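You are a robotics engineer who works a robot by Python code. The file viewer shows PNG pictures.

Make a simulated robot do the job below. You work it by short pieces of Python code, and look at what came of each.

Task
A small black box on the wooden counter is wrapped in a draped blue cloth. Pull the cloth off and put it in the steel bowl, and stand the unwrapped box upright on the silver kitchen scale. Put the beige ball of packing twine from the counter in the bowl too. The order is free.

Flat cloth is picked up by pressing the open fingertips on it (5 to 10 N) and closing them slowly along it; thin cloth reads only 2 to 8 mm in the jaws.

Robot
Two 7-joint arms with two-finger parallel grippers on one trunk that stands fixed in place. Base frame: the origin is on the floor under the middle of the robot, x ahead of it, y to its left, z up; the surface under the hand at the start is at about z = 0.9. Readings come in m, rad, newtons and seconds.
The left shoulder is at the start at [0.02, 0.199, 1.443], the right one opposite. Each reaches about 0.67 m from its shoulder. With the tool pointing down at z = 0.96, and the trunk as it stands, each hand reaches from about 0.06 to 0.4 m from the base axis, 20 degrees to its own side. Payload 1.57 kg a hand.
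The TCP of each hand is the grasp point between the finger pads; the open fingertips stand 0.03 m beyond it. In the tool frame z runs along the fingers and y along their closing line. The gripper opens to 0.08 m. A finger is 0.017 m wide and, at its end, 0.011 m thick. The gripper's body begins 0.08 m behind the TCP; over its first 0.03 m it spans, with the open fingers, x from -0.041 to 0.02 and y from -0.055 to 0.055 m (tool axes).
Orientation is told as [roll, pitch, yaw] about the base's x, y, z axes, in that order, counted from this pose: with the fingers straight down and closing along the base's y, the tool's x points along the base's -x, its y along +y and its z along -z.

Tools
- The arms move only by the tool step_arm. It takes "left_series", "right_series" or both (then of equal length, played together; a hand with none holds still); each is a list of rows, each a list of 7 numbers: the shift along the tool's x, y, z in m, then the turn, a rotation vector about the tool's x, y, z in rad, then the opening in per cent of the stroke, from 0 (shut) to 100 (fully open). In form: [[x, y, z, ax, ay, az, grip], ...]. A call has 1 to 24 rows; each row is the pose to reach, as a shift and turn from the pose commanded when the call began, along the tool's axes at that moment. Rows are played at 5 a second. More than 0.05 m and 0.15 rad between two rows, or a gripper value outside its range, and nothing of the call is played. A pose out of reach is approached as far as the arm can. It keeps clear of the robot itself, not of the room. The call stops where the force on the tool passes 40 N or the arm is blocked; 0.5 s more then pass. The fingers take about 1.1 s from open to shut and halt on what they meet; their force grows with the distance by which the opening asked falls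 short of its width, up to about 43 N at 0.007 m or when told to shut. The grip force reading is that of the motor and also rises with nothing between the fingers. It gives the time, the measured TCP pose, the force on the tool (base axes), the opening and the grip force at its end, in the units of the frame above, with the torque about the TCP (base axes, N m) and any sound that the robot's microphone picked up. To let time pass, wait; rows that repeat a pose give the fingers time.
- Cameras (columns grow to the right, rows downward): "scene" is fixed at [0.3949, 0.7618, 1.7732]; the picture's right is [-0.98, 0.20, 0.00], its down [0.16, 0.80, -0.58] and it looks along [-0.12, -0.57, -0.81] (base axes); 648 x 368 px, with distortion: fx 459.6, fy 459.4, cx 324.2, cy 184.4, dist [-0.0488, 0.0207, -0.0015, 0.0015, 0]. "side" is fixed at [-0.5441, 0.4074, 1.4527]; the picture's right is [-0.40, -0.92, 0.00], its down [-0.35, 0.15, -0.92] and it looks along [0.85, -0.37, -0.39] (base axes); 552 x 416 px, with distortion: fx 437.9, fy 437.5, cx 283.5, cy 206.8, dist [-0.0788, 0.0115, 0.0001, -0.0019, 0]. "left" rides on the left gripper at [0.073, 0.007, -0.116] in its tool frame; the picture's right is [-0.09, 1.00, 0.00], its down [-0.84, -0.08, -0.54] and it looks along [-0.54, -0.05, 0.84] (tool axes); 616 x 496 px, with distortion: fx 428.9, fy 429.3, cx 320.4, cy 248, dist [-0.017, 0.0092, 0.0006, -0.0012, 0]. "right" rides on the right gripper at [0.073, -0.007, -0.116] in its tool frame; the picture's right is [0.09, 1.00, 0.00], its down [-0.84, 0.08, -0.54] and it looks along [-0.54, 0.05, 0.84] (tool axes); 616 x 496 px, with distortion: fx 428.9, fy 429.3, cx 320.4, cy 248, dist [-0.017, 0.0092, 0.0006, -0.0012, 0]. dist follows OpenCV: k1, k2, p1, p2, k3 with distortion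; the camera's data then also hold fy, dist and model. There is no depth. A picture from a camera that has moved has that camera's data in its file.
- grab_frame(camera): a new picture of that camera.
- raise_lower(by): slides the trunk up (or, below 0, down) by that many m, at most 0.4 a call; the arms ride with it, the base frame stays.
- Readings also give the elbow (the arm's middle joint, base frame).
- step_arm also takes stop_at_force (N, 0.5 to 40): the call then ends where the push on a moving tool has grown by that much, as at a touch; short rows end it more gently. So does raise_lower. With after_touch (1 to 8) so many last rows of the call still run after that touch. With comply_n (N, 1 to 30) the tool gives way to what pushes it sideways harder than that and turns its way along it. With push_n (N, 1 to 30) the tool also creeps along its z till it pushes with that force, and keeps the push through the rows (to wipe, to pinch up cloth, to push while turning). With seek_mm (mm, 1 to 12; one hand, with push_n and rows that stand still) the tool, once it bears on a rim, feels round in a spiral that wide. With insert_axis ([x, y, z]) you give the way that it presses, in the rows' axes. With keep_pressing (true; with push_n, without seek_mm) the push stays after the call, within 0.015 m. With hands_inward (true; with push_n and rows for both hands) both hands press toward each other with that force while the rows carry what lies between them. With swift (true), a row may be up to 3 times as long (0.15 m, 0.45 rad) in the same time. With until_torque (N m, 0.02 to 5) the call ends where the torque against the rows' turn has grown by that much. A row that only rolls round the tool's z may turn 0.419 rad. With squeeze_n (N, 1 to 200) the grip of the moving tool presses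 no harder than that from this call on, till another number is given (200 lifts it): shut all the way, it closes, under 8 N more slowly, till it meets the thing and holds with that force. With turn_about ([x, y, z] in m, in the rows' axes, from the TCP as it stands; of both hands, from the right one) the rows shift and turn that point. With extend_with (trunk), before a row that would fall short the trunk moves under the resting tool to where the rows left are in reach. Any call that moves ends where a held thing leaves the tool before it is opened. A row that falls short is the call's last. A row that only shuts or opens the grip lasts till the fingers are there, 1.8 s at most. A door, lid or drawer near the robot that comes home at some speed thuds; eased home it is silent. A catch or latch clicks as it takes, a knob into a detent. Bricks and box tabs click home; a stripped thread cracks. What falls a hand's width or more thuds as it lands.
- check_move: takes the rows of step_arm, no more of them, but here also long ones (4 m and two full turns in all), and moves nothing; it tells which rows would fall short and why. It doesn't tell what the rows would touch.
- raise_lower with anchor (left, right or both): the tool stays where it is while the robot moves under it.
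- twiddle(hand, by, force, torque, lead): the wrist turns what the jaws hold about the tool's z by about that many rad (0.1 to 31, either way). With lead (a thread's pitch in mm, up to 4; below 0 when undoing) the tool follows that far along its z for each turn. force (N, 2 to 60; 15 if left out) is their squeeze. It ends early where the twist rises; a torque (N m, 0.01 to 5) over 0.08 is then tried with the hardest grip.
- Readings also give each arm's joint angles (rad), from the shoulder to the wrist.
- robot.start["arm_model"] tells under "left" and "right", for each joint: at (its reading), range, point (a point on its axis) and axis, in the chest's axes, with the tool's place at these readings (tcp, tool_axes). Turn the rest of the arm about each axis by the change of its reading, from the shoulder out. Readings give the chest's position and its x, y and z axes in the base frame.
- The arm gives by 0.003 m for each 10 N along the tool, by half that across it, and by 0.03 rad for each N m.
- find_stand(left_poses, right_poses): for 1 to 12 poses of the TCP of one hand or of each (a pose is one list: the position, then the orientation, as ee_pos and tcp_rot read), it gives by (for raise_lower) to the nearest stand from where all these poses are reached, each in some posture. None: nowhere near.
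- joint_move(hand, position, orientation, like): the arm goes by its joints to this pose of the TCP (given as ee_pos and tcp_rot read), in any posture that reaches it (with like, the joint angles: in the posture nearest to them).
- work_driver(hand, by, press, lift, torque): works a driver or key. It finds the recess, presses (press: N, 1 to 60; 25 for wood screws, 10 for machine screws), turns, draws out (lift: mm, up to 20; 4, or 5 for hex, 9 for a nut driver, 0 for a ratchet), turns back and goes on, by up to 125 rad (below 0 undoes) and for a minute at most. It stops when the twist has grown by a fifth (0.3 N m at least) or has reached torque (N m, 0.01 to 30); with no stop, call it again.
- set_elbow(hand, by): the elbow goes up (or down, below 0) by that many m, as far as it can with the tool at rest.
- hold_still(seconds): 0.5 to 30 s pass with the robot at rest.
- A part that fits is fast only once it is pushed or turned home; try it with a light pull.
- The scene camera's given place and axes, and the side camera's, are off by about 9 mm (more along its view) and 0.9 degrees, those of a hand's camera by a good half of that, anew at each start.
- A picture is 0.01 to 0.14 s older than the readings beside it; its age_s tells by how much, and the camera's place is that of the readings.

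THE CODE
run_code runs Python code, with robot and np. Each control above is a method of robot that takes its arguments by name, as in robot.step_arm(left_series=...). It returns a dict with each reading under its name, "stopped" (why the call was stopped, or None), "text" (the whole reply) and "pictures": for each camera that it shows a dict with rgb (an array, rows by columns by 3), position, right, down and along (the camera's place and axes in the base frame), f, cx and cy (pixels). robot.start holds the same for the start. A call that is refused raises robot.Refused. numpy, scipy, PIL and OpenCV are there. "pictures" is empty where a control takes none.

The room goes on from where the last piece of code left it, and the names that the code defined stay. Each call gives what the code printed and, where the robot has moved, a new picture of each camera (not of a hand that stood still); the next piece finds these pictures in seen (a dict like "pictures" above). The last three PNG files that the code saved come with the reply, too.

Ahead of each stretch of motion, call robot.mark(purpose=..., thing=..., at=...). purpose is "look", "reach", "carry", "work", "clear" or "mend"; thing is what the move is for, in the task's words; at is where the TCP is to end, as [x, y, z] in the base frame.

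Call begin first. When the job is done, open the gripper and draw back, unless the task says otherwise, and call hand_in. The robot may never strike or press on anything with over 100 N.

Request:
begin()

```text
The code runs in /workdir/runs/start0.
t: 0.0
left_ee_pos: [0.3222, 0.2564, 1.2888]
left_tcp_rot: [-0.001, 0.001, 0.002]
left_contact_force: [0.0, -0.3, 0.7]
left_torque: [-0.02, -0.01, 0.02]
left_grip_width: 0.08
left_grasp_force: 0.0
left_joint angles: [1.422, 1.045, -1.15, 1.885, -1.552, 1.871, -2.314]
left_elbow: [0.1574, 0.3932, 1.4329]
right_ee_pos: [0.3489, -0.0095, 1.3129]
right_tcp_rot: [0.001, 0.0, 0.001]
right_contact_force: [-0.5, 0.4, 0.3]
right_torque: [-0.01, 0.01, 0.01]
right_grip_width: 0.0801
right_grasp_force: 0.2
right_joint angles: [1.562, 0.101, -1.21, 1.379, -1.653, 1.922, -1.88]
right_elbow: [0.2603, -0.1975, 1.4491]
trunk travel left (down, up): [-0.818, 0.422]
chest position: [0.0002, 0.0001, 1.4422]
chest axes: [[1.0, 0.0004, 0.0], [-0.0004, 1.0, 0.0], [0.0, 0.0, 1.0]]
at 0 s; pictures: scene, right, left, side
```

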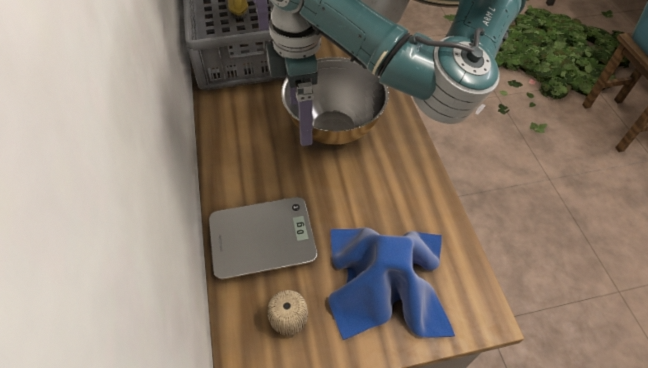

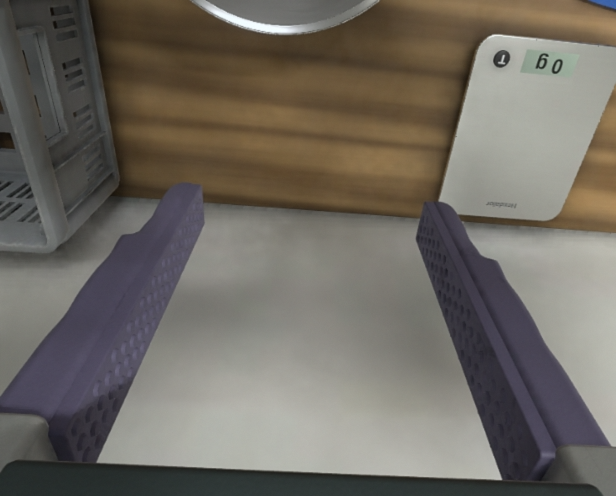

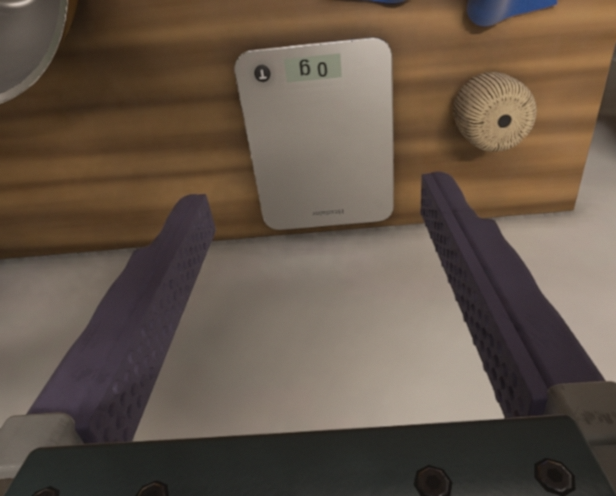

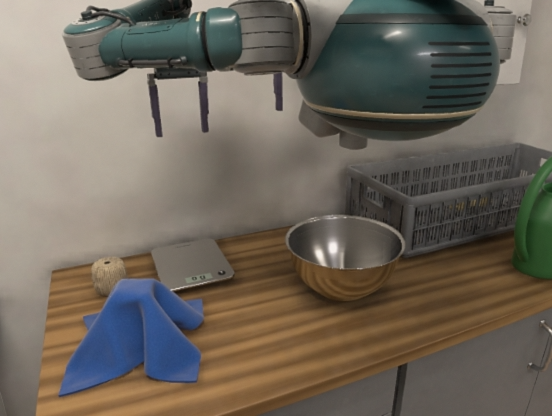

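```python
import numpy as np, cv2
from PIL import Image
S=robot.start
print({k:v for k,v in S.items() if k not in('pictures','text')})
P=S['pictures']
for k,p in P.items():
    print(k,{a:b for a,b in p.items() if a!='rgb'})
def crop(p,box,s,name):
    im=Image.fromarray(p['rgb']).crop(box)
    im=im.resize((int(im.width*s),int(im.height*s)),Image.BICUBIC); im.save(name)
crop(P['scene'],(190,170,490,368),4,'a.png')
crop(P['side'],(40,220,260,416),5,'b.png')
crop(P['left'],(200,0,616,260),3,'c.png')
```

```text
{'stopped': None, 't': 0.0, 'left_ee_pos': [0.3222, 0.2564, 1.2888], 'left_tcp_rot': [-0.001, 0.001, 0.002], 'left_contact_force': [0.0, -0.3, 0.7], 'left_torque': [-0.02, -0.01, 0.02], 'left_grip_width': 0.08, 'left_grasp_force': 0.0, 'left_joint angles': [1.422, 1.045, -1.15, 1.885, -1.552, 1.871, -2.314], 'left_elbow': [0.1574, 0.3932, 1.4329], 'right_ee_pos': [0.3489, -0.0095, 1.3129], 'right_tcp_rot': [0.001, 0.0, 0.001], 'right_contact_force': [-0.5, 0.4, 0.3], 'right_torque': [-0.01, 0.01, 0.01], 'right_grip_width': 0.0801, 'right_grasp_force': 0.2, 'right_joint angles': [1.562, 0.101, -1.21, 1.379, -1.653, 1.922, -1.88], 'right_elbow': [0.2603, -0.1975, 1.4491], 'trunk travel left (down, up)': [-0.818, 0.422], 'chest position': [0.0002, 0.0001, 1.4422], 'chest axes': [[1.0, 0.0004, 0.0], [-0.0004, 1.0, 0.0], [0.0, 0.0, 1.0]], 'arm_model': {'left': {'at': [1.42297, 1.04632, -1.15087, 1.88513, -1.5509, 1.87064, -2.31448], 'range': [[-1.15192, 2.96706], [-0.40143, 2.56563], [-2.56563, 2.56563], [0.03491, 2.51327], [-2.86234, 2.86234], [-2.00713, 2.00713], [-3.00197, 3.00197]], 'point': [[0.02, 0.1378, 0.0], [0.02, 0.1989, 0.0], [0.0555, 0.2611, -0.0053], [0.1605, 0.394, -0.0101], [0.2254, 0.3622, 0.0112], [0.3226, 0.2567, 0.0556], [0.3226, 0.2567, 0.0006]], 'axis':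 [[0.0, -1.0, 0.0], [0.1473, 0.0, 0.9891], [-0.4953, -0.8656, 0.0738], [0.2145, -0.2042, -0.9552], [-0.6474, 0.7025, -0.2955], [0.7355, 0.6775, -0.0005], [0.0002, 0.0005, 1.0]], 'slides': [False, False, False, False, False, False, False], 'tcp': [0.3226, 0.2566, -0.1544], 'tool_axes': [[-1.0, -0.0007, 0.0002], [-0.0007, 1.0, -0.0005], [-0.0002, -0.0005, -1.0]]}, 'right': {'at': [1.56137, 0.10175, -1.20969, 1.37933, -1.65213, 1.92231, -1.88042], 'range': [[-1.15192, 2.96706], [-0.40143, 2.56563], [-2.56563, 2.56563], [0.03491, 2.51327], [-2.86234, 2.86234], [-2.00713, 2.00713], [-3.00197, 3.00197]], 'point': [[0.02, -0.1378, 0.0], [0.02, -0.1989, 0.0], [0.0914, -0.2062, -0.0007], [0.2605, -0.1988, 0.007], [0.3058, -0.1429, 0.0293], [0.3487, -0.0086, 0.081], [0.3487, -0.0086, 0.026]], 'axis': [[0.0, -1.0, 0.0], [-0.0094, 0.0, -1.0], [0.9948, -0.1015, -0.0094], [-0.027, -0.3515, 0.9358], [0.2858, 0.8944, 0.3442], [-0.9526, 0.3044, 0.0], [0.0, -0.0001, -1.0]], 'slides': [False, False, False, False, False, False, False], 'tcp': [0.3487, -0.0086, -0.129], 'tool_axes': [[-1.0, -0.0004, 0.0], [-0.0004, 1.0, -0.0001], [0.0, -0.0001, -1.0]]}}}
scene {'position': array([0.3949, 0.7618, 1.7732]), 'right': array([-0.9793,  0.2025,  0.    ]), 'down': array([ 0.1645,  0.7955, -0.5832]), 'along': array([-0.1181, -0.5712, -0.8123]), 'f': 459.6, 'cx': 324.2, 'cy': 184.4, 'fy': 459.4, 'dist': array([-0.0488,  0.0207, -0.0015,  0.0015,  0.    ]), 'model': 'radial', 'age_s': 0.045}
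right {'position': array([ 0.2747, -0.0153,  1.4298]), 'right': array([-0.0937,  0.9956, -0.0012]), 'down': array([0.8379, 0.0795, 0.54  ]), 'along': array([ 0.5377,  0.0496, -0.8417]), 'f': 428.9, 'cx': 320.4, 'cy': 248.0, 'fy': 429.3, 'dist': array([-0.017 ,  0.0092,  0.0006, -0.0012,  0.    ]), 'model': 'radial', 'age_s': 0.043}
left {'position': array([0.2501, 0.263 , 1.4037]), 'right': array([ 0.091 ,  0.9959, -0.0013]), 'down': array([ 0.8376, -0.0758,  0.541 ]), 'along': array([ 0.5386, -0.0503, -0.8411]), 'f': 428.9, 'cx': 320.4, 'cy': 248.0, 'fy': 429.3, 'dist': array([-0.017 ,  0.0092,  0.0006, -0.0012,  0.    ]), 'model': 'radial', 'age_s': 0.031}
side {'position': array([-0.5441,  0.4074,  1.4527]), 'right': array([-0.396 , -0.9182,  0.    ]), 'down': array([-0.3545,  0.1529, -0.9225]), 'along': array([ 0.8471, -0.3653, -0.386 ]), 'f': 437.9, 'cx': 283.5, 'cy': 206.8, 'fy': 437.5, 'dist': array([-0.0788,  0.0115,  0.0001, -0.0019,  0.    ]), 'model': 'radial', 'age_s': 0.064}
at 0 s; pictures: a.png, b.png, c.png
```

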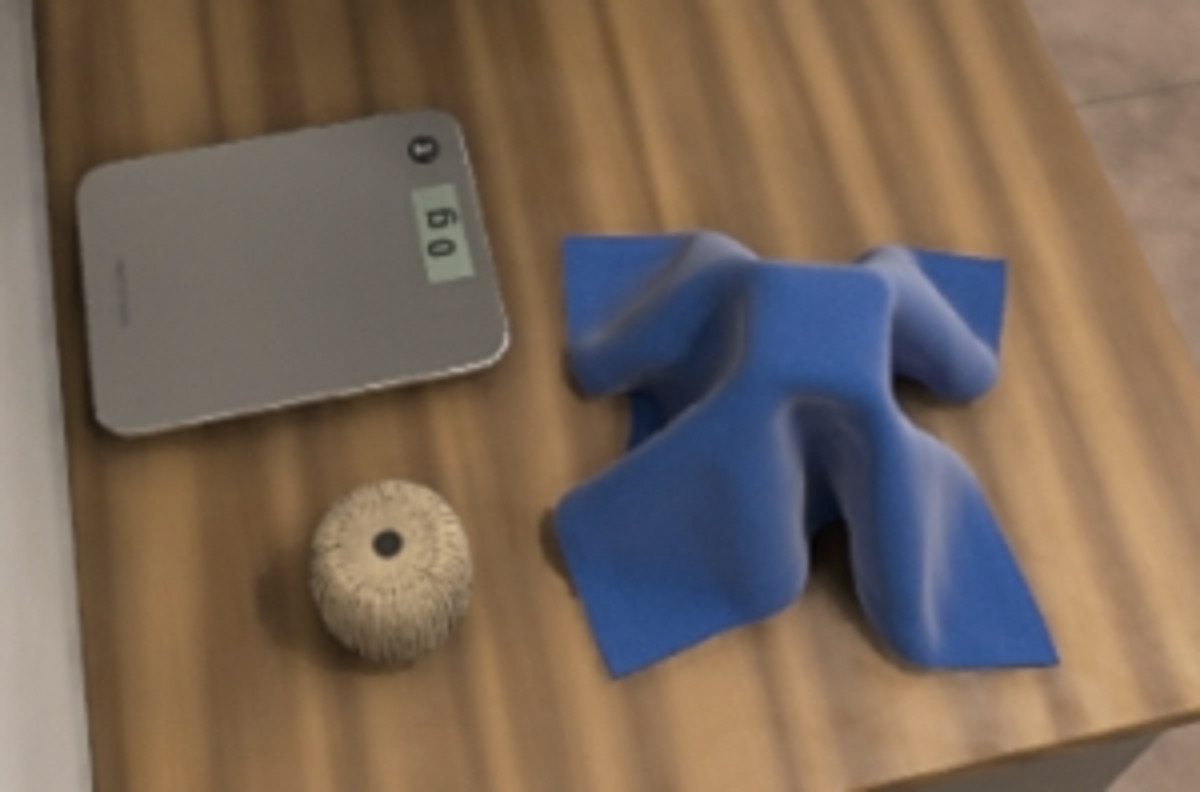

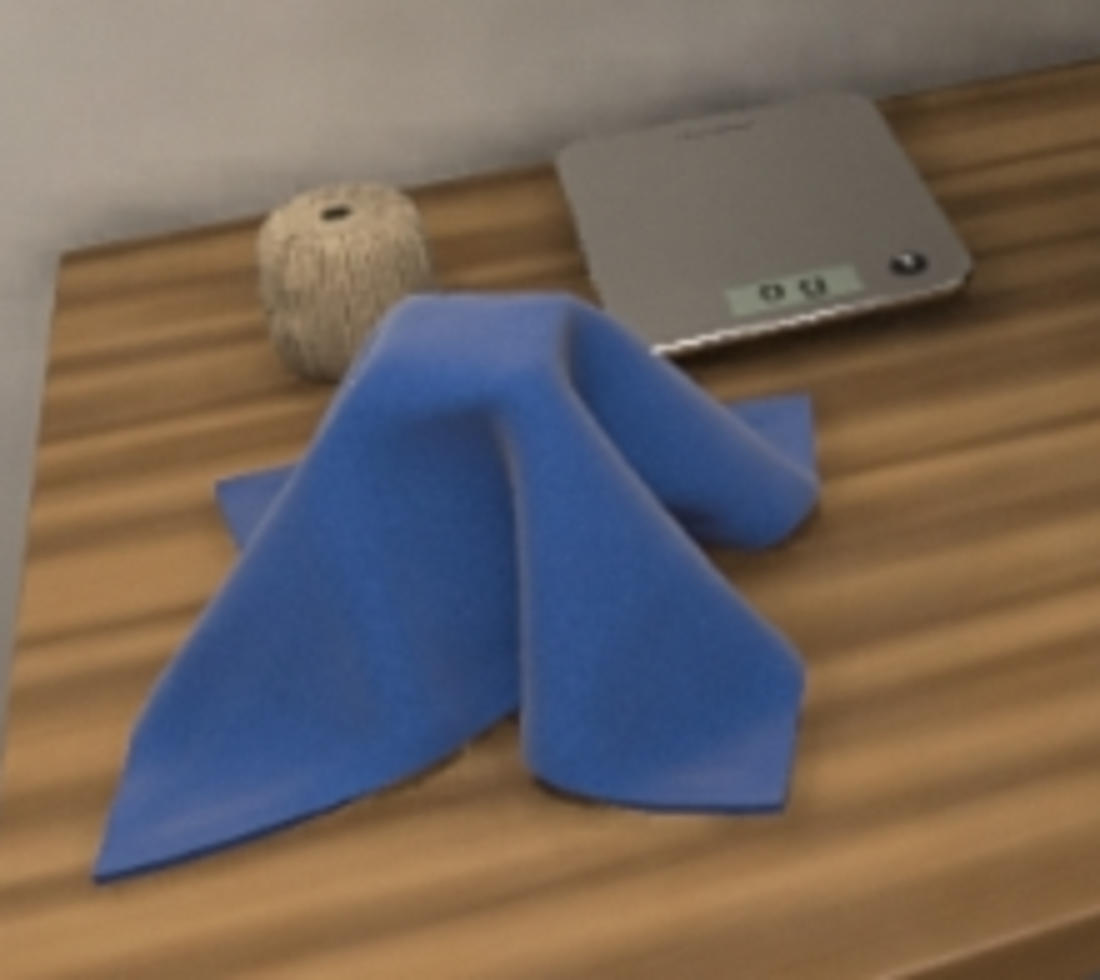

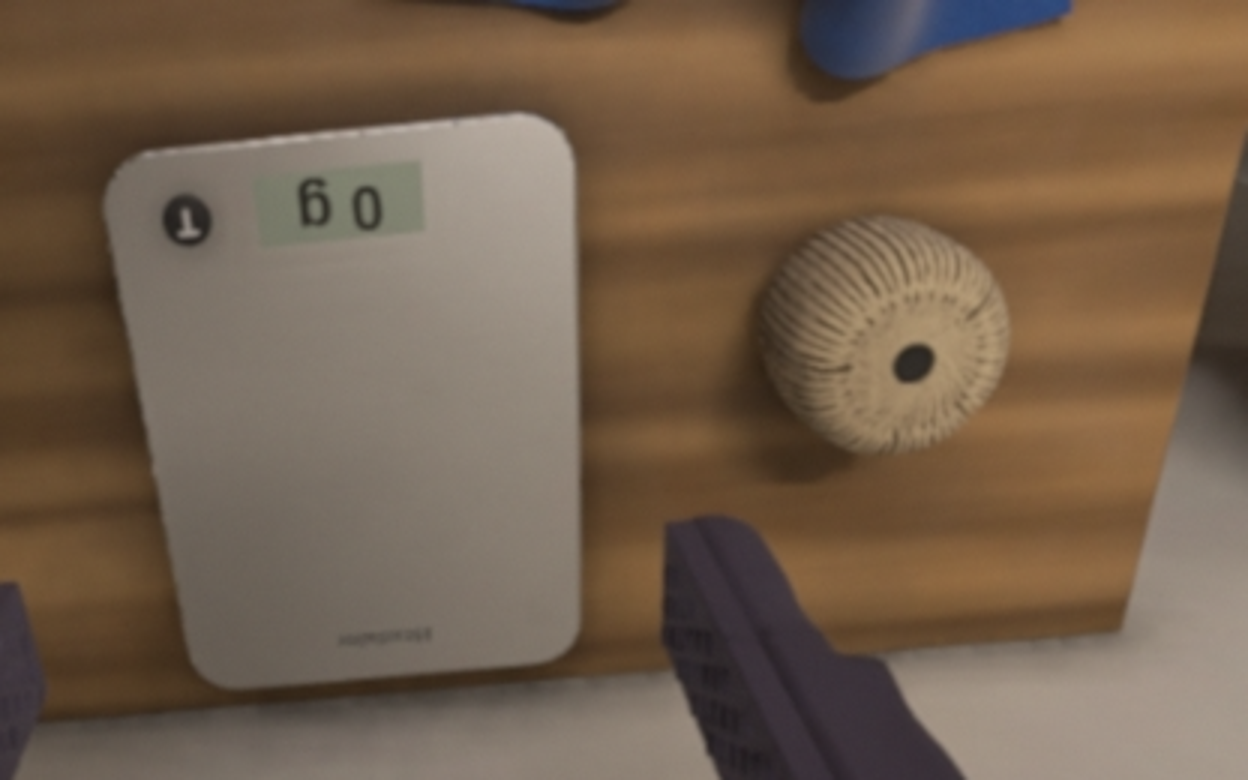

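```python
def K(p): return np.array([[p['f'],0,p['cx']],[0,p['fy'],p['cy']],[0,0,1]])
def Rc(p): return np.stack([p['right'],p['down'],p['along']],1)
def ray(p,uv):
    n=cv2.undistortPoints(np.array([[uv]],float),K(p),np.array(p['dist']))[0,0]
    d=Rc(p)@np.array([n[0],n[1],1]); return np.array(p['position']),d/np.linalg.norm(d)
def onz(p,uv,z):
    o,d=ray(p,uv); return o+d*(z-o[2])/d[2]
def proj(p,X):
    X=np.atleast_2d(X); c=(X-p['position'])@Rc(p)
    return cv2.projectPoints(c,np.zeros(3),np.zeros(3),K(p),np.array(p['dist']))[0][:,0]
def tri(obs):
    A=np.zeros((3,3));b=np.zeros(3)
    rs=[ray(p,uv) for p,uv in obs]
    for o,d in rs:
        M=np.eye(3)-np.outer(d,d);A+=M;b+=M@o
    X=np.linalg.solve(A,b)
    return X.round(4),[round(float(np.linalg.norm(np.cross(X-o,d))),4) for o,d in rs]
sc=lambda x,y:(P['scene'],(190+x/4-.5,170+y/4-.5))
sd=lambda x,y:(P['side'],(40+x/5-.5,220+y/5-.5))
lf=lambda x,y:(P['left'],(200+x/3-.5,y/3-.5))
F={'twine top':[sc(388,543),sd(336,213),lf(913,363)],
'T':[sc(423,150),sd(908,263),lf(187,220),(P['right'],(501.5,58.5))],
'disp1':[sc(474,276),sd(735,318),lf(422,161),(P['right'],(579,54))],
'clothA':[sc(563,238),sd(808,395)],
'clothB':[sc(1006,261),sd(785,808)],
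'clothC':[sc(1058,662),sd(95,880)],
'clothD':[sc(615,678),sd(216,484),lf(1071,12)],
'corner':[sd(60,255),lf(1123,630)],
'top1':[sc(755,265),sd(570,298)],
'top2':[sc(885,275),sd(545,375)],
'top3':[sc(880,395),sd(385,375)],
'top4':[sc(748,385),sd(410,298)],
}
for k,v in F.items(): print(k,*tri(v))
crop(P['scene'],(250,30,430,170),6,'a.png')
crop(P['side'],(270,195,420,315),7,'b.png')
```

```text
twine top [0.3984 0.4401 0.9578] [0.0034, 0.0043, 0.0029]
T [0.3388 0.1931 0.9059] [0.0084, 0.0057, 0.0041, 0.0049]
disp1 [0.3259 0.279  0.9054] [0.0075, 0.0055, 0.0028, 0.0053]
clothA [0.278  0.2561 0.8871] [0.0042, 0.0042]
clothB [0.0407 0.321  0.8847] [0.0026, 0.0026]
clothC [0.0932 0.5417 0.8876] [0.0004, 0.0004]
clothD [0.3018 0.5036 0.8932] [0.0041, 0.004, 0.0044]
corner [0.5471 0.5766 0.8889] [0.0033, 0.0033]
top1 [0.2067 0.3563 1.0039] [0.0034, 0.0034]
top2 [0.1491 0.3744 1.0082] [0.0052, 0.0052]
top3 [0.1708 0.4303 1.0074] [0.0079, 0.0079]
top4 [0.2274 0.415  1.005 ] [0.0051, 0.0051]
at 0 s; pictures: a.png, b.png
```

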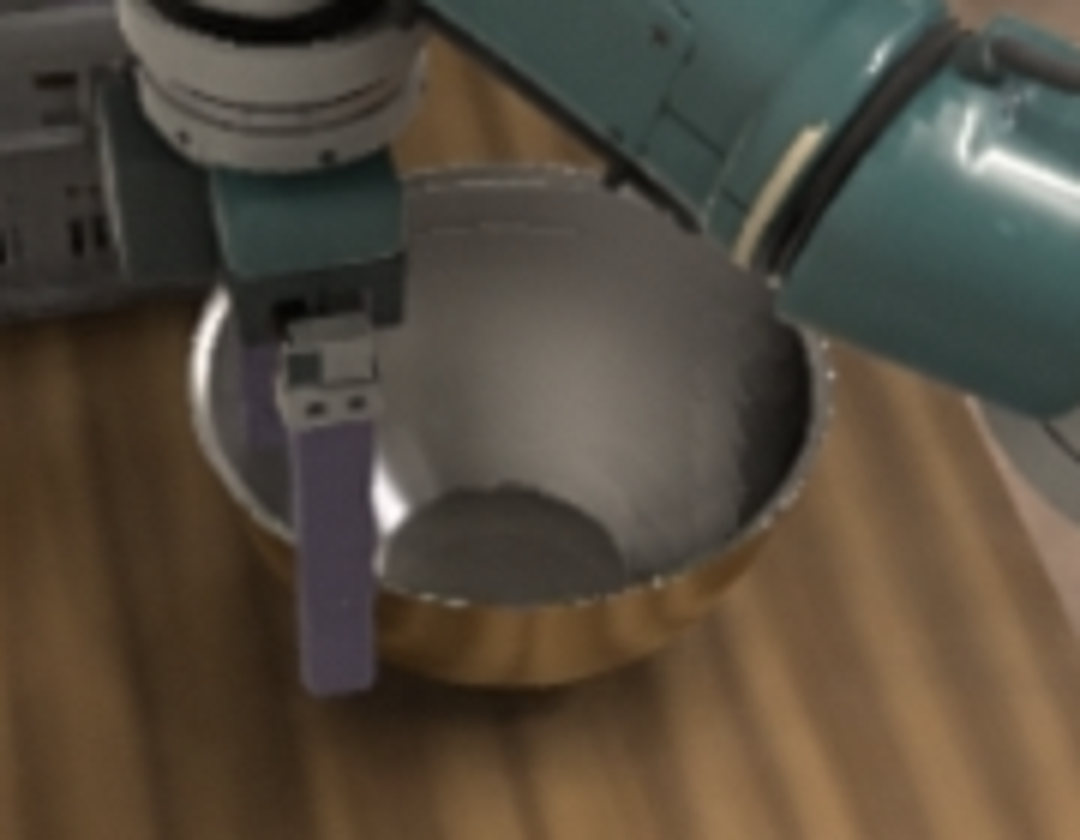

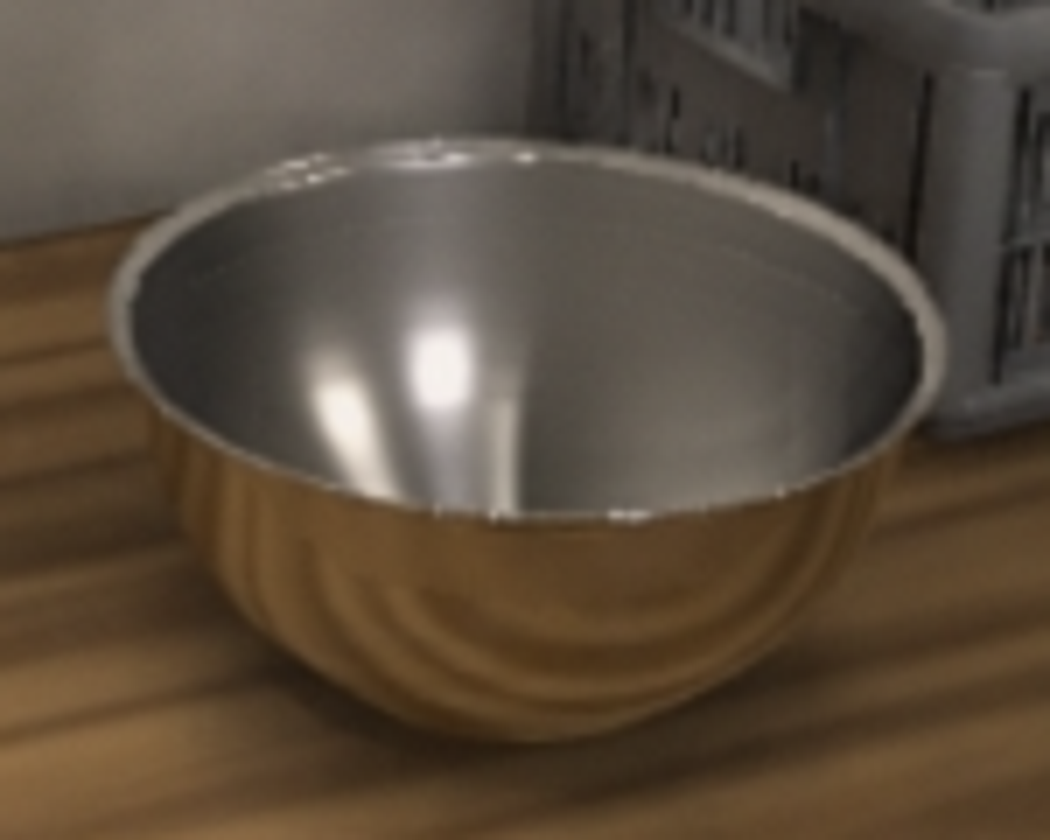

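```python
from scipy.optimize import least_squares
from scipy.spatial.transform import Rotation as Ro
from PIL import ImageDraw
R0=np.diag([-1.,1,-1])
def Rt(rpy): return Ro.from_euler('xyz',rpy).as_matrix()@R0
def draw(p,box,s,name,pts=(),col='red'):
    im=Image.fromarray(p['rgb']).crop(box)
    im=im.resize((int(im.width*s),int(im.height*s)),Image.BICUBIC); d=ImageDraw.Draw(im)
    if len(pts):
      for u,v in proj(p,np.array(pts)):
        x=(u+.5-box[0])*s;y=(v+.5-box[1])*s; d.ellipse([x-2,y-2,x+2,y+2],fill=col)
    im.save(name)
def tips(pos,rpy,w):
    R=Rt(rpy);return [np.array(pos)+R@np.array([a*.0085,s*(w/2+t),.03]) for s in(1,-1) for a in(1,-1) for t in(0,.011)]
pts=tips(S['left_ee_pos'],S['left_tcp_rot'],.08)+tips(S['right_ee_pos'],S['right_tcp_rot'],.08)
draw(P['side'],(130,60,300,150),7,'a.png',pts)
draw(P['scene'],(270,60,350,160),9,'b.png',pts)
draw(P['left'],(140,130,500,300),3.5,'c.png',pts[:8])
```

```text
at 0 s; pictures: a.png, b.png, c.png
```

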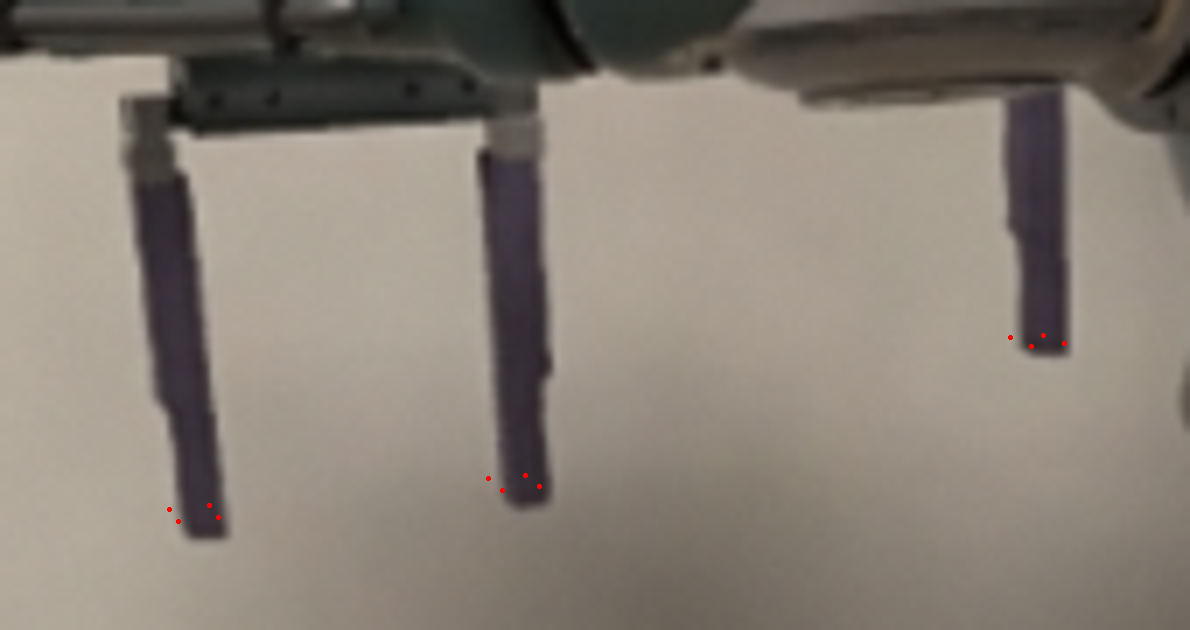

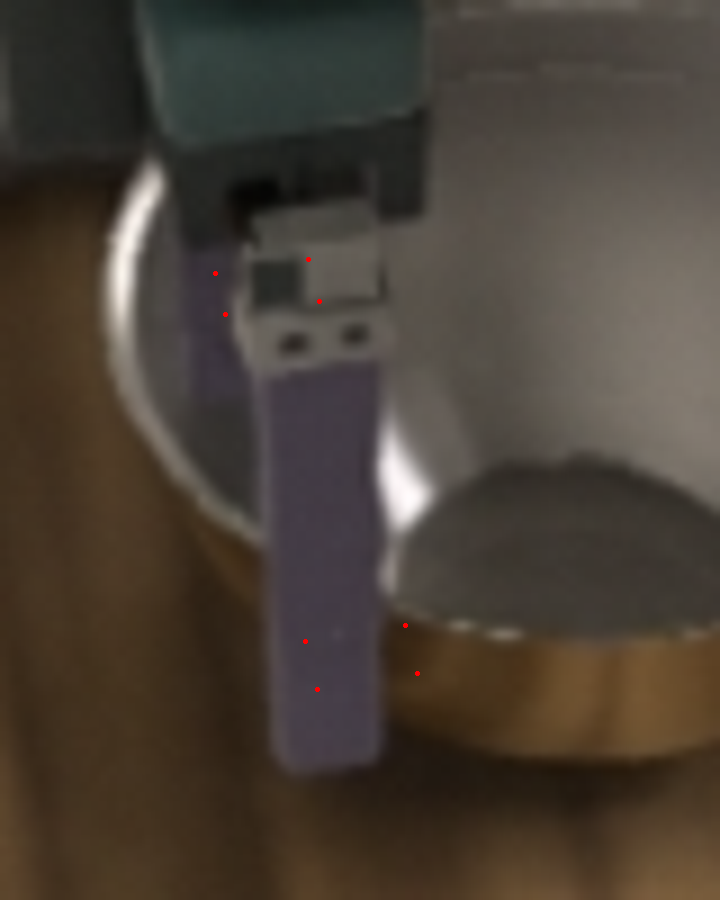

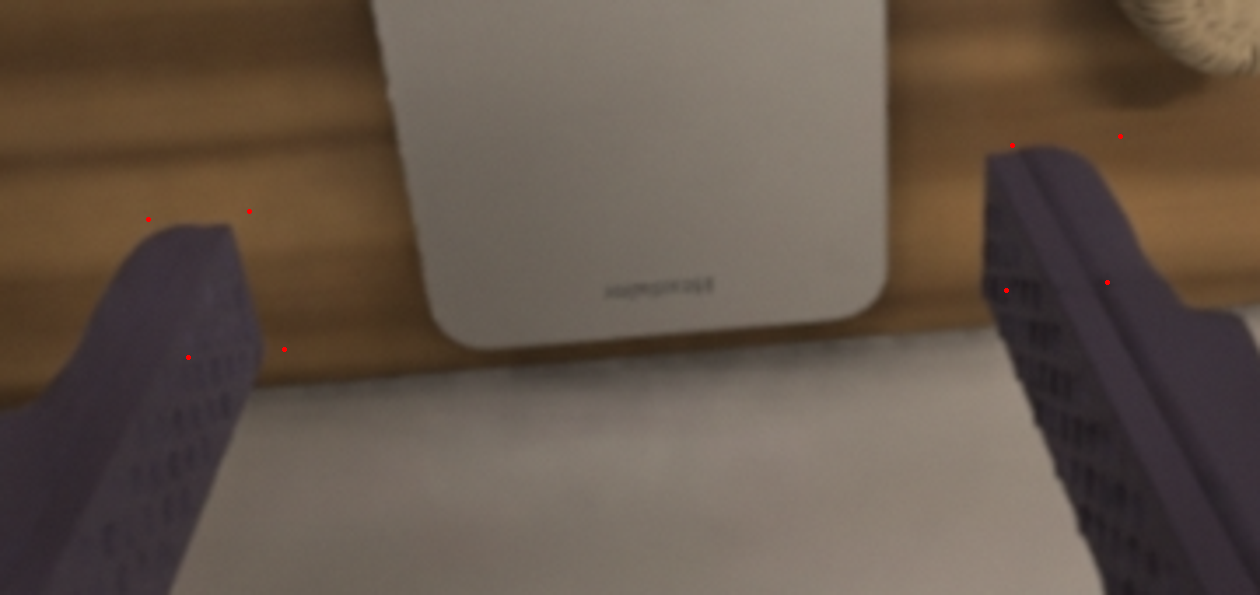

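```python
def adj(p,d):
    q=dict(p);R=Rc(p);q['position']=np.array(p['position'])+R@d[:3]
    R2=R@Ro.from_rotvec(d[3:]).as_matrix();q['right'],q['down'],q['along']=R2.T;return q
for k in P: P[k]['name']=k
def cp(p,box,s): return lambda x,y:(p,(box[0]+x/s-.5,box[1]+y/s-.5))
a=cp(P['side'],(130,60),7);b=cp(P['scene'],(270,60),9);c=cp(P['left'],(140,130),3.5)
def tl(r,h,v): return np.array(r[h+'_ee_pos'])+Rt(r[h+'_tcp_rot'])@np.array(v)
KN=[(tl(S,'left',[0,.0455,.03]),a(205,533)),(tl(S,'left',[0,-.0455,.03]),a(526,500)),(tl(S,'right',[0,.0455,.03]),a(1046,350)),
(tl(S,'left',[0,.05,.029]),b(330,772)),(tl(S,'left',[-.0085,-.04,.03]),b(192,402)),
(tl(S,'left',[.008,-.04,.03]),c(230,224)),(tl(S,'left',[-.008,-.04,.03]),c(263,352)),(tl(S,'left',[.008,.04,.03]),c(987,155)),(tl(S,'left',[-.008,.04,.03]),c(983,292)),
(tl(S,'right',[.008,-.04,.03]),(P['right'],(202,184))),(tl(S,'right',[-.008,-.04,.03]),(P['right'],(204,222))),(tl(S,'right',[.008,.04,.03]),(P['right'],(424,201))),(tl(S,'right',[-.008,.04,.03]),(P['right'],(416,238)))]
FF={k:v for k,v in F.items() if not k.startswith('top')}
FF['disp2']=[sc(453,183),sd(864,290),lf(254,177),(P['right'],(526.5,49))]
FF['disp3']=[sc(411,189),sd(852,263),lf(261,249),(P['right'],(520,72))]
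FF['disp4']=[sc(430,284),sd(725,290),lf(426,232),(P['right'],(571,77))]
FF['logo']=[sc(122,292),sd(715,130),lf(386,637),(P['right'],(501,204))]
names=['scene','side','left','right']
def bundle():
    keys=list(FF);X0=np.concatenate([tri(FF[k])[0] for k in keys])
    def res(v):
        D={n:v[6*i:6*i+6] for i,n in enumerate(names)};r=[]
        for n in names:
            s=1 if n in('scene','side') else .55
            r+=list(D[n][:3]/(np.array([.005,.005,.008])*s))+list(D[n][3:]/(.01*s))
        for X,(p,uv) in KN: r+=list((proj(adj(p,D[p['name']]),X)[0]-uv)/(1. if p['name'] in('scene','side') else 1.5))
        for i,k in enumerate(keys):
            for p,uv in FF[k]: r+=list((proj(adj(p,D[p['name']]),v[24+3*i:27+3*i])[0]-uv)/.7)
        return np.array(r)
    o=least_squares(res,np.r_[np.zeros(24),X0],x_scale=.01)
    D={n:o.x[6*i:6*i+6] for i,n in enumerate(names)}
    for n in names: print(n,D[n].round(4))
    for i,k in enumerate(keys): print(k,o.x[24+3*i:27+3*i].round(4))
    print(np.abs(o.fun).max(),np.sqrt((o.fun**2).mean()))
    return D
D=bundle()
def fx(p,n=None): return adj(p,D[n or p['name']])
def T(obs): return tri([(fx(p),uv) for p,uv in obs])
for k in F:
    if k.startswith('top'): print(k,T(F[k]))
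a=cp(P['scene'],(250,30),6);b=cp(P['side'],(270,195),7)
rim=[a(190,370),a(220,475),a(280,540),a(440,603),a(560,606),a(700,570),a(800,490),a(835,380),a(500,166),a(610,176),b(107,315),b(170,210),b(430,140),b(700,165),b(880,250),b(946,350),b(880,455),b(630,522),b(430,516),b(200,440)]
def rr(v):
    return [np.linalg.norm(onz(fx(p),uv,v[2])[:2]-v[:2])-v[3] for p,uv in rim]
o=least_squares(rr,[.2,-.1,1,.13]);print('bowl',o.x,np.abs(o.fun).max())
for uv in [(760,335),(1010,335)]: print(onz(fx(P['left']),lf(*uv)[1],.93))
for uv in [(311,570),(472,570)]: print(onz(fx(P['scene']),sc(*uv)[1],.93))
for uv in [(100,157),(575,108),(583,660),(195,692)]: print('scale',onz(fx(P['left']),lf(*uv)[1],.915))
```

```text
scene [-0.0005 -0.0089 -0.0114  0.0062  0.0102  0.0018]
side [ 0.0005 -0.0016  0.0044  0.0034 -0.0048  0.0012]
left [ 0.0032 -0.0007 -0.0009 -0.0007 -0.0045 -0.0014]
right [ 0.0012 -0.0032  0.0056  0.0006  0.0031  0.0054]
twine top [0.3912 0.4374 0.97  ]
T [0.3333 0.1929 0.9193]
disp1 [0.3213 0.2775 0.9174]
clothA [0.2669 0.2575 0.9051]
clothB [0.0306 0.3221 0.9047]
clothC [0.0839 0.5393 0.9038]
clothD [0.2962 0.5004 0.9051]
corner [0.5438 0.5758 0.8962]
disp2 [0.3215 0.218  0.9175]
disp3 [0.3451 0.2178 0.9195]
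disp4 [0.3449 0.2775 0.9185]
logo [0.5076 0.2493 0.9175]
1.7773099470335334 0.4308141936959483
top1 (array([0.1966, 0.3556, 1.0184]), [0.0002, 0.0002])
top2 (array([0.1388, 0.3736, 1.0229]), [0.0022, 0.0022])
top3 (array([0.1608, 0.4287, 1.0211]), [0.0054, 0.0054])
top4 (array([0.2176, 0.4136, 1.0186]), [0.0021, 0.0021])
bowl [ 0.19049657 -0.04665563  1.02554153  0.12990625] 0.003069117774852942
[0.38898685 0.39597919 0.93      ]
[0.39687261 0.48697829 0.93      ]
[0.42976089 0.42737766 0.93      ]
[0.35380945 0.443202   0.93      ]
scale [0.31032154 0.16534765 0.915     ]
scale [0.30979697 0.33123859 0.915     ]
scale [0.52733666 0.33359057 0.915     ]
scale [0.52830562 0.1633317  0.915     ]
at 0 s; pictures: none, as the robot has not moved
```

```python
ps=fx(P['side'])
for uv in [(352,148),(320,137),(300,118),(400,140),(298,85),(498,70),(440,138),(304,100)]:
    o,d=ray(ps,uv)
    print(uv,[(o+d*(y-o[1])/d[1]).round(3) for y in (0.03,0,-.03)])
crop(P['side'],(220,0,552,200),4,'a.png')
def fs(l):
    try:
        r=robot.find_stand(left_poses=l);print(r['text'])
    except Exception as e: print('ERR',e)
fs([[.391,.437,.945,0,0,0]])
fs([[.391,.437,.945,0,-.3,.5]])
fs([[.19,-.047,1.0,0,0,0]])
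fs([[.19,-.047,1.0,0,0,-1.2]])
fs([[.19,-.047,1.3,0,0,0]])
fs([[.19,-.047,1.3,0,0,-1.2]])
fs([[.18,.39,1.0,0,0,0]])
fs([[.43,.25,1.02,0,0,0]])
```

```text
(352, 148) [array([0.056, 0.03 , 1.268]), array([0.103, 0.   , 1.253]), array([ 0.151, -0.03 ,  1.239])]
(320, 137) [array([0.168, 0.03 , 1.262]), array([ 0.225, -0.   ,  1.247]), array([ 0.281, -0.03 ,  1.231])]
(300, 118) [array([0.256, 0.03 , 1.282]), array([0.32 , 0.   , 1.268]), array([ 0.383, -0.03 ,  1.254])]
(400, 140) [array([-0.066,  0.03 ,  1.309]), array([-0.028,  0.   ,  1.298]), array([ 0.01 , -0.03 ,  1.286])]
(298, 85) [array([0.267, 0.03 , 1.345]), array([0.331, 0.   , 1.337]), array([ 0.396, -0.03 ,  1.328])]
(498, 70) [array([-0.212,  0.03 ,  1.415]), array([-0.186,  0.   ,  1.412]), array([-0.16 , -0.03 ,  1.409])]
(440, 138) [array([-0.142,  0.03 ,  1.329]), array([-0.11 ,  0.   ,  1.319]), array([-0.078, -0.03 ,  1.309])]
(304, 100) [array([0.238, 0.03 , 1.32 ]), array([0.301, 0.   , 1.309]), array([ 0.363, -0.03 ,  1.299])]
by: None
by: -0.3
by: 0.0
by: 0.0
by: 0.3
by: 0.3
by: 0.0
by: -0.2
at 0 s; pictures: scene, side, a.png
```

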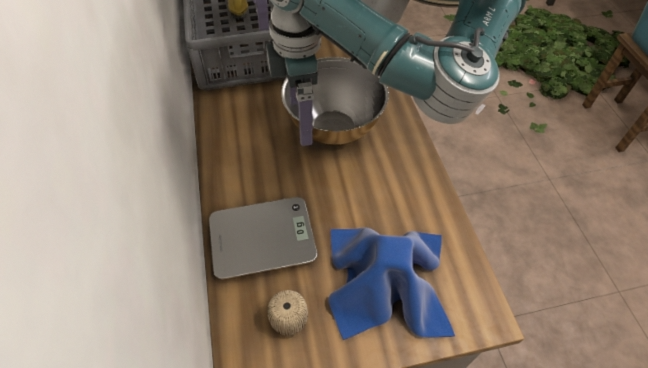

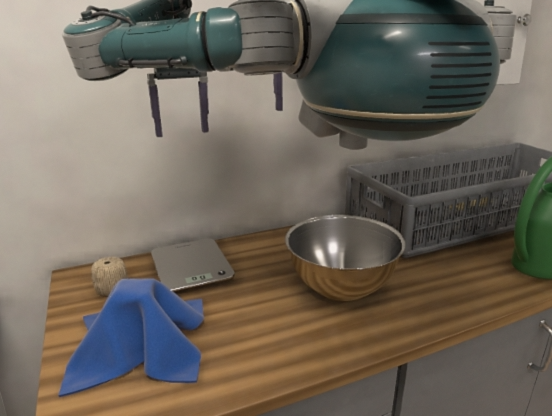

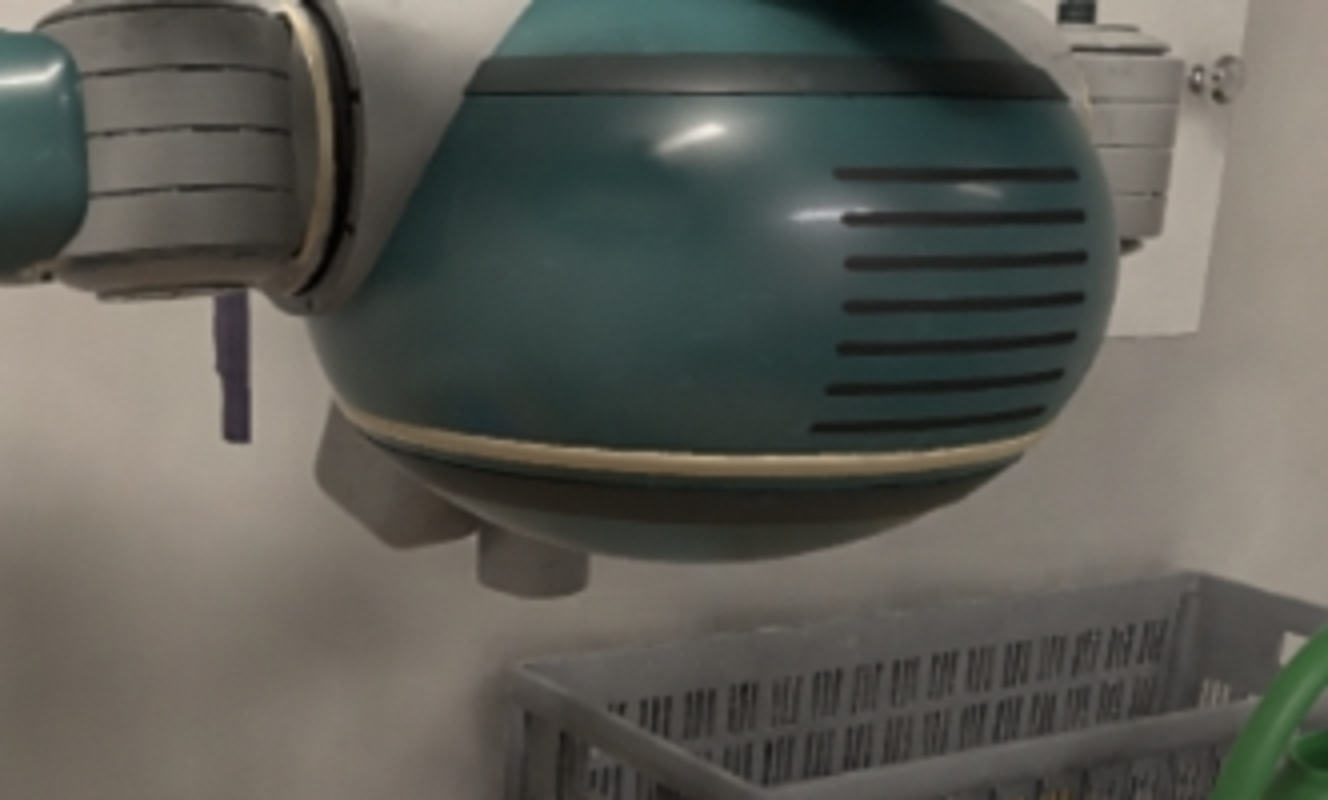

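```python
from scipy.spatial.transform import Slerp
AM=S['arm_model']
def fk(q,h='left'):
    m=AM[h];R=np.eye(3);t=np.zeros(3);pts=[]
    for i in range(7):
        p=np.array(m['point'][i]);ax=np.array(m['axis'][i]);ax/=np.linalg.norm(ax)
        pts.append(R@p+t)
        Ri=Ro.from_rotvec(ax*(q[i]-m['at'][i])).as_matrix()
        t=R@(p-Ri@p)+t;R=R@Ri
    return R@np.array(m['tcp'])+t,R@np.array(m['tool_axes']).T,np.array(pts)
def ik(p,R,q0,cz=1.4422,h='left'):
    rg=np.array(AM[h]['range']);p=np.array(p)-[0,0,cz]
    def r(q):
        a,b,_=fk(q,h);return np.r_[(a-p)*10,Ro.from_matrix(b@R.T).as_rotvec()*2,(q-q0)*.01]
    o=least_squares(r,np.clip(q0,rg[:,0]+1e-3,rg[:,1]-1e-3),bounds=(rg[:,0],rg[:,1]))
    return o.x,np.linalg.norm(o.fun[:3])/10,np.linalg.norm(o.fun[3:6])/2
last=S
CMD={h:[np.array(S[h+'_ee_pos']),Rt(S[h+'_tcp_rot']),100.] for h in('left','right')}
def row(p,R,g,h='left'):
    p0,R0_,_=CMD[h]
    return [float(x) for x in np.r_[R0_.T@(np.array(p)-p0),Ro.from_matrix(R0_.T@R).as_rotvec(),g]]
def chk(ws,h='left'):
    try:
        r=robot.check_move(**{h+'_series':[row(p,R,100,h) for p,R in ws]});print(r['text'])
    except Exception as e: print('ERR',e)
q0=np.array(S['left_joint angles'])
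for p,e in [([.391,.437,.94],[0,-.6,.55]),([.391,.437,.94],[0,-.4,.55]),([.18,.39,1.04],[0,0,-.3]),([.18,.39,1.04],[0,0,.5]),([.18,.39,1.04],[0,0,-1.1]),([.18,.39,1.3],[0,0,-.3]),([.2,-.04,1.3],[0,0,-.3]),([.2,-.04,1.3],[0,-.6,-1.57]),([.2,-.04,1.25],[0,-.8,-1.57]),([.2,-.04,1.1],[0,0,-1.]),([.42,.25,1.02],[0,-.3,0])]:
    q,a,b=ik(p,Rt(e),q0);print(p,e,q.round(2),round(a,4),round(b,3),fk(q)[2][3].round(3))
    chk([(p,Rt(e))]);print()
```

```text
[0.391, 0.437, 0.94] [0, -0.6, 0.55] [ 0.62  0.59 -1.28  0.44 -2.38  0.25 -2.16] 0.0 0.0 [ 0.15   0.312 -0.168]
every row is in reach

[0.391, 0.437, 0.94] [0, -0.4, 0.55] [ 0.73  0.53 -1.26  0.23 -1.7   0.43 -2.9 ] 0.0088 0.019 [ 0.172  0.298 -0.158]
left hand would fall short: row 1 (row 1: the arm is stretched; short by 0.017 m and 0.035 rad; the last pose is in reach with the trunk moved by -0.1 m; with extend_with the robot looks for a place from which the rows are in reach)

[0.18, 0.39, 1.04] [0, 0, -0.3] [ 0.83  1.54 -1.71  1.88 -1.94  0.75 -2.94] 0.0 0.0 [ 0.042  0.437 -0.025]
every row is in reach

[0.18, 0.39, 1.04] [0, 0, 0.5] [ 0.83  1.54 -1.71  1.88 -1.94  0.75 -2.14] 0.0 0.0 [ 0.042  0.437 -0.025]
every row is in reach

[0.18, 0.39, 1.04] [0, 0, -1.1] [ 1.47  1.4  -2.57  2.   -2.52  0.71 -3.  ] 0.0263 0.182 [ 0.072  0.432 -0.028]
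left hand would fall short: row 1 (row 1: joint 7 at its end (1 is at the shoulder); short by 0.162 m and 0.576 rad; another posture of the arm reaches the last pose; with extend_with the robot looks for a place from which the rows are in reach)

[0.18, 0.39, 1.3] [0, 0, -0.3] [ 2.15  1.85 -1.72  2.22 -1.45  2.01 -3.  ] 0.0068 0.037 [-0.011  0.436 -0.025]
left hand would fall short: row 1 (row 1: the arm would meet the robot's body; short by 0.195 m and 0.297 rad; the last pose is in reach with the trunk moved by 0.05 m; with extend_with the robot looks for a place from which the rows are in reach)

[0.2, -0.04, 1.3] [0, 0, -0.3] [ 1.59 -0.03 -1.3   1.92 -1.46  1.82 -1.47] 0.0 0.0 [0.258 0.167 0.011]
left hand would fall short: row 1 (row 1: the arm would meet the robot's body; short by 0.319 m and 0.297 rad; the last pose is in reach with the trunk moved by 0.25 m; with extend_with the robot looks for a place from which the rows are in reach)

[0.2, -0.04, 1.3] [0, -0.6, -1.57] [ 1.29  0.45 -1.15  2.39 -1.72  1.38 -2.84] 0.0 0.0 [ 0.24   0.281 -0.053]
left hand would fall short: row 1 (row 1: the arm would meet the robot's body; short by 0.32 m and 1.658 rad; the last pose is in reach with the trunk moved by 0.2 m; with extend_with the robot looks for a place from which the rows are in reach)

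[0.2, -0.04, 1.25] [0, -0.8, -1.57] [ 1.08  0.67 -1.33  2.45 -1.98  1.02 -3.  ] 0.0 0.0 [ 0.201  0.328 -0.091]
left hand would fall short: row 1 (row 1: the arm would meet the robot's body; short by 0.322 m and 1.728 rad; the last pose is in reach with the trunk moved by 0.1 m; with extend_with the robot looks for a place from which the rows are in reach)

[0.2, -0.04, 1.1] [0, 0, -1.0] [ 1.05  0.03 -1.67  1.8  -2.11  1.59 -2.35] 0.0 0.0 [ 0.226  0.181 -0.122]
left hand would fall short: row 1 (row 1: the arm would meet the robot's body; short by 0.052 m and 0.14 rad; the last pose is in reach with the trunk moved by 0.05 m; with extend_with the robot looks for a place from which the rows are in reach)

[0.42, 0.25, 1.02] [0, -0.3, 0] [ 0.9   0.7  -1.4   1.22 -2.17  0.9  -2.47] 0.0 0.0 [ 0.178  0.334 -0.121]
every row is in reach
at 0 s; pictures: scene, side
```

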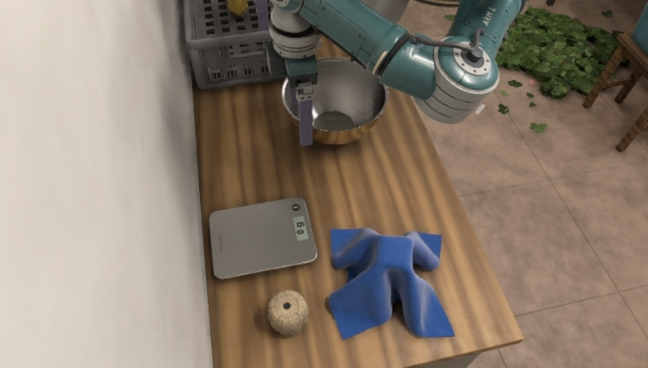

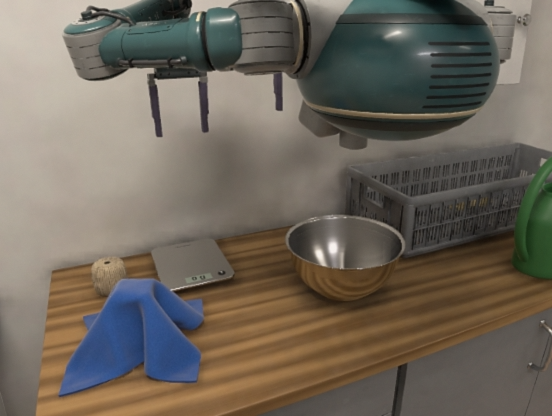

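```python
def ok(ws,h='left'):
    t=robot.check_move(**{h+'_series':[row(p,R,100,h) for p,R in ws]})['text'];return 'ok' if 'every row' in t else t[27:150]
pre=[([.22,.42,1.15],Rt([0,0,.7])),([.2,.4,1.05],Rt([0,0,.7]))]
print(ok(pre))
for e in [[0,0,.7],[0,0,.3],[0,0,0],[0,0,-.5],[0,0,-1],[-.3,0,0],[-.3,0,.4],[0,-.4,-1.],[0,-.4,-1.4]]:
    for z in (1.03,1.06,1.09,1.12):
        t=ok(pre+[([.19,-.047,z],Rt(e))]);print(e,z,t)
        if t!='ok':break
```

```text
ok
[0, 0, 0.7] 1.03 ok
[0, 0, 0.7] 1.06  row 3 (row 3: the arm would meet the robot's body; short by 0.083 m and 0.0 rad; the last pose is in reach with the trunk 
[0, 0, 0.3] 1.03 ok
[0, 0, 0.3] 1.06  row 3 (row 3: the arm would meet the robot's body; short by 0.083 m and 0.087 rad; the last pose is in reach with the trun
[0, 0, 0] 1.03 ok
[0, 0, 0] 1.06  row 3 (row 3: the arm would meet the robot's body; short by 0.083 m and 0.122 rad; the last pose is in reach with the trun
[0, 0, -0.5] 1.03 ok
[0, 0, -0.5] 1.06  row 3 (row 3: the arm would meet the robot's body; short by 0.083 m and 0.227 rad; the last pose is in reach with the trun
[0, 0, -1] 1.03 ok
[0, 0, -1] 1.06  row 3 (row 3: the arm would meet the robot's body; short by 0.084 m and 0.314 rad; the last pose is in reach with the trun
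[-0.3, 0, 0] 1.03 ok
[-0.3, 0, 0] 1.06 ok
[-0.3, 0, 0] 1.09  row 3 (row 3: the arm would meet the robot's body; short by 0.088 m and 0.157 rad; the last pose is in reach with the trun
[-0.3, 0, 0.4] 1.03 ok
[-0.3, 0, 0.4] 1.06  row 3 (row 3: the arm would meet the robot's body; short by 0.084 m and 0.087 rad; the last pose is in reach with the trun
[0, -0.4, -1.0] 1.03 ok
[0, -0.4, -1.0] 1.06  row 3 (row 3: the arm would meet the robot's body; short by 0.084 m and 0.332 rad; the last pose is in reach with the trun
[0, -0.4, -1.4] 1.03 ok
[0, -0.4, -1.4] 1.06 ok
[0, -0.4, -1.4] 1.09  row 3 (row 3: the arm would meet the robot's body; short by 0.091 m and 0.419 rad; the last pose is in reach with the trun
at 0 s; pictures: scene, side
```

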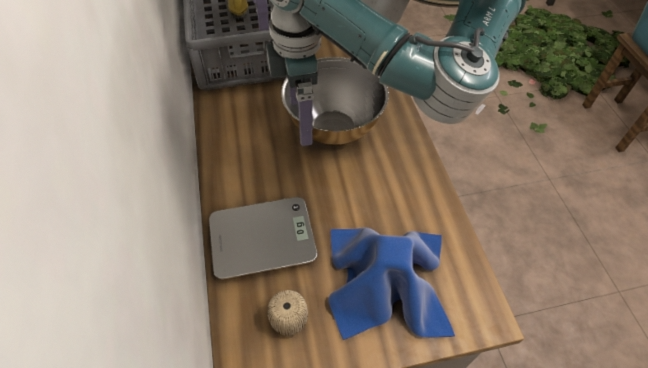

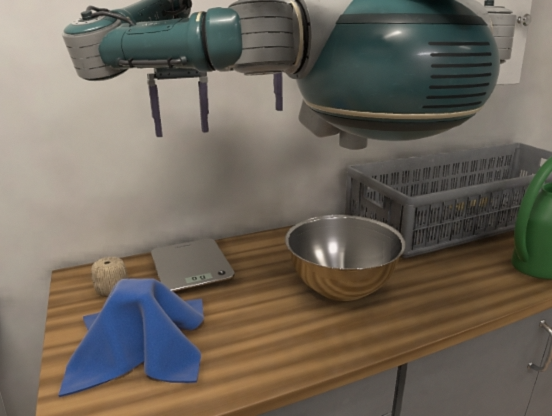

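```python
from scipy.interpolate import PchipInterpolator
def upd(r,h='left',force=False):
    global last
    last=r;p=np.array(r[h+'_ee_pos']);R=Rt(r[h+'_tcp_rot'])
    if force or r['stopped'] or np.linalg.norm(p-CMD[h][0])>.004 or Ro.from_matrix(R.T@CMD[h][1]).magnitude()>.025:
        CMD[h][0]=p;CMD[h][1]=R
    print('t',r['t'],'stop',r['stopped'],'pos',r[h+'_ee_pos'],'rot',r[h+'_tcp_rot'],'F',r[h+'_contact_force'],'w',r[h+'_grip_width'],'gf',r[h+'_grasp_force'],'q',r[h+'_joint angles'],'chest',r['chest position'])
def plan(ws,h='left',step=.04,astep=.12,n=None):
    p0,R0_,g0=CMD[h]
    ps=[p0]+[np.array(w[0],float) for w in ws];Rs=[R0_]+[w[1] for w in ws];gs=[g0]+[w[2] for w in ws]
    L=np.cumsum([0]+[max(np.linalg.norm(ps[i+1]-ps[i])/step,Ro.from_matrix(Rs[i].T@Rs[i+1]).magnitude()/astep,.05) for i in range(len(ws))])
    fp=PchipInterpolator(L,np.array(ps));fr=Slerp(L,Ro.from_matrix(np.array(Rs)))
    n=n or max(2,int(np.ceil(L[-1]*1.2)))
    while True:
        u=np.linspace(0,1,n+1);s=np.clip((.5*u+.5*(3*u**2-2*u**3))*L[-1],0,L[-1])
        pp=fp(s);rr=fr(s)
        if np.linalg.norm(np.diff(pp,axis=0),axis=1).max()<.049 and (rr[:-1].inv()*rr[1:]).magnitude().max()<.147:break
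        n+=1
    return [(pp[i],rr[i].as_matrix(),float(np.interp(s[i],L,gs))) for i in range(1,n+1)]
def play(pl,h='left',check=True,**kw):
    for i in range(0,len(pl),24):
        part=pl[i:i+24];rows=[row(*w,h) for w in part]
        if check:
            t=robot.check_move(**{h+'_series':rows})['text']
            if 'every row' not in t: raise RuntimeError(t)
        r=robot.step_arm(**{h+'_series':rows},**kw)
        CMD[h]=[np.array(part[-1][0]),part[-1][1],part[-1][2]];upd(r,h)
        if r['stopped']: print(r['text']);break
    return r
def go(ws,h='left',step=.04,astep=.12,n=None,**kw): return play(plan(ws,h,step,astep,n),h,**kw)
def trunk(by,**kw):
    r=robot.raise_lower(by=by,**kw);upd(r,'left',True);return r
def snap(cs=('scene','side','left')):
    o={}
    for c in cs:
        p=robot.grab_frame(camera=c)['pictures'][c];p['name']=c;o[c]=p
    return o
robot.mark(purpose='reach',thing='blue cloth',at=[.215,.42,1.15])
r=go([([.215,.42,1.15],Rt([0,0,.65]),75)])
P1=snap()
crop(P1['left'],(0,0,616,496),2,'a.png')
```

```text
t 2.1 stop None pos [0.2156, 0.4216, 1.1507] rot [0.0, -0.004, 0.652] F [-0.1, 0.4, -0.1] w 0.06 gf 0.0 q [0.963, 1.728, -1.391, 1.929, -1.641, 1.141, -2.262] chest [0.0002, 0.0001, 1.4422]
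at 2 s; pictures: scene, left, side, a.png
```

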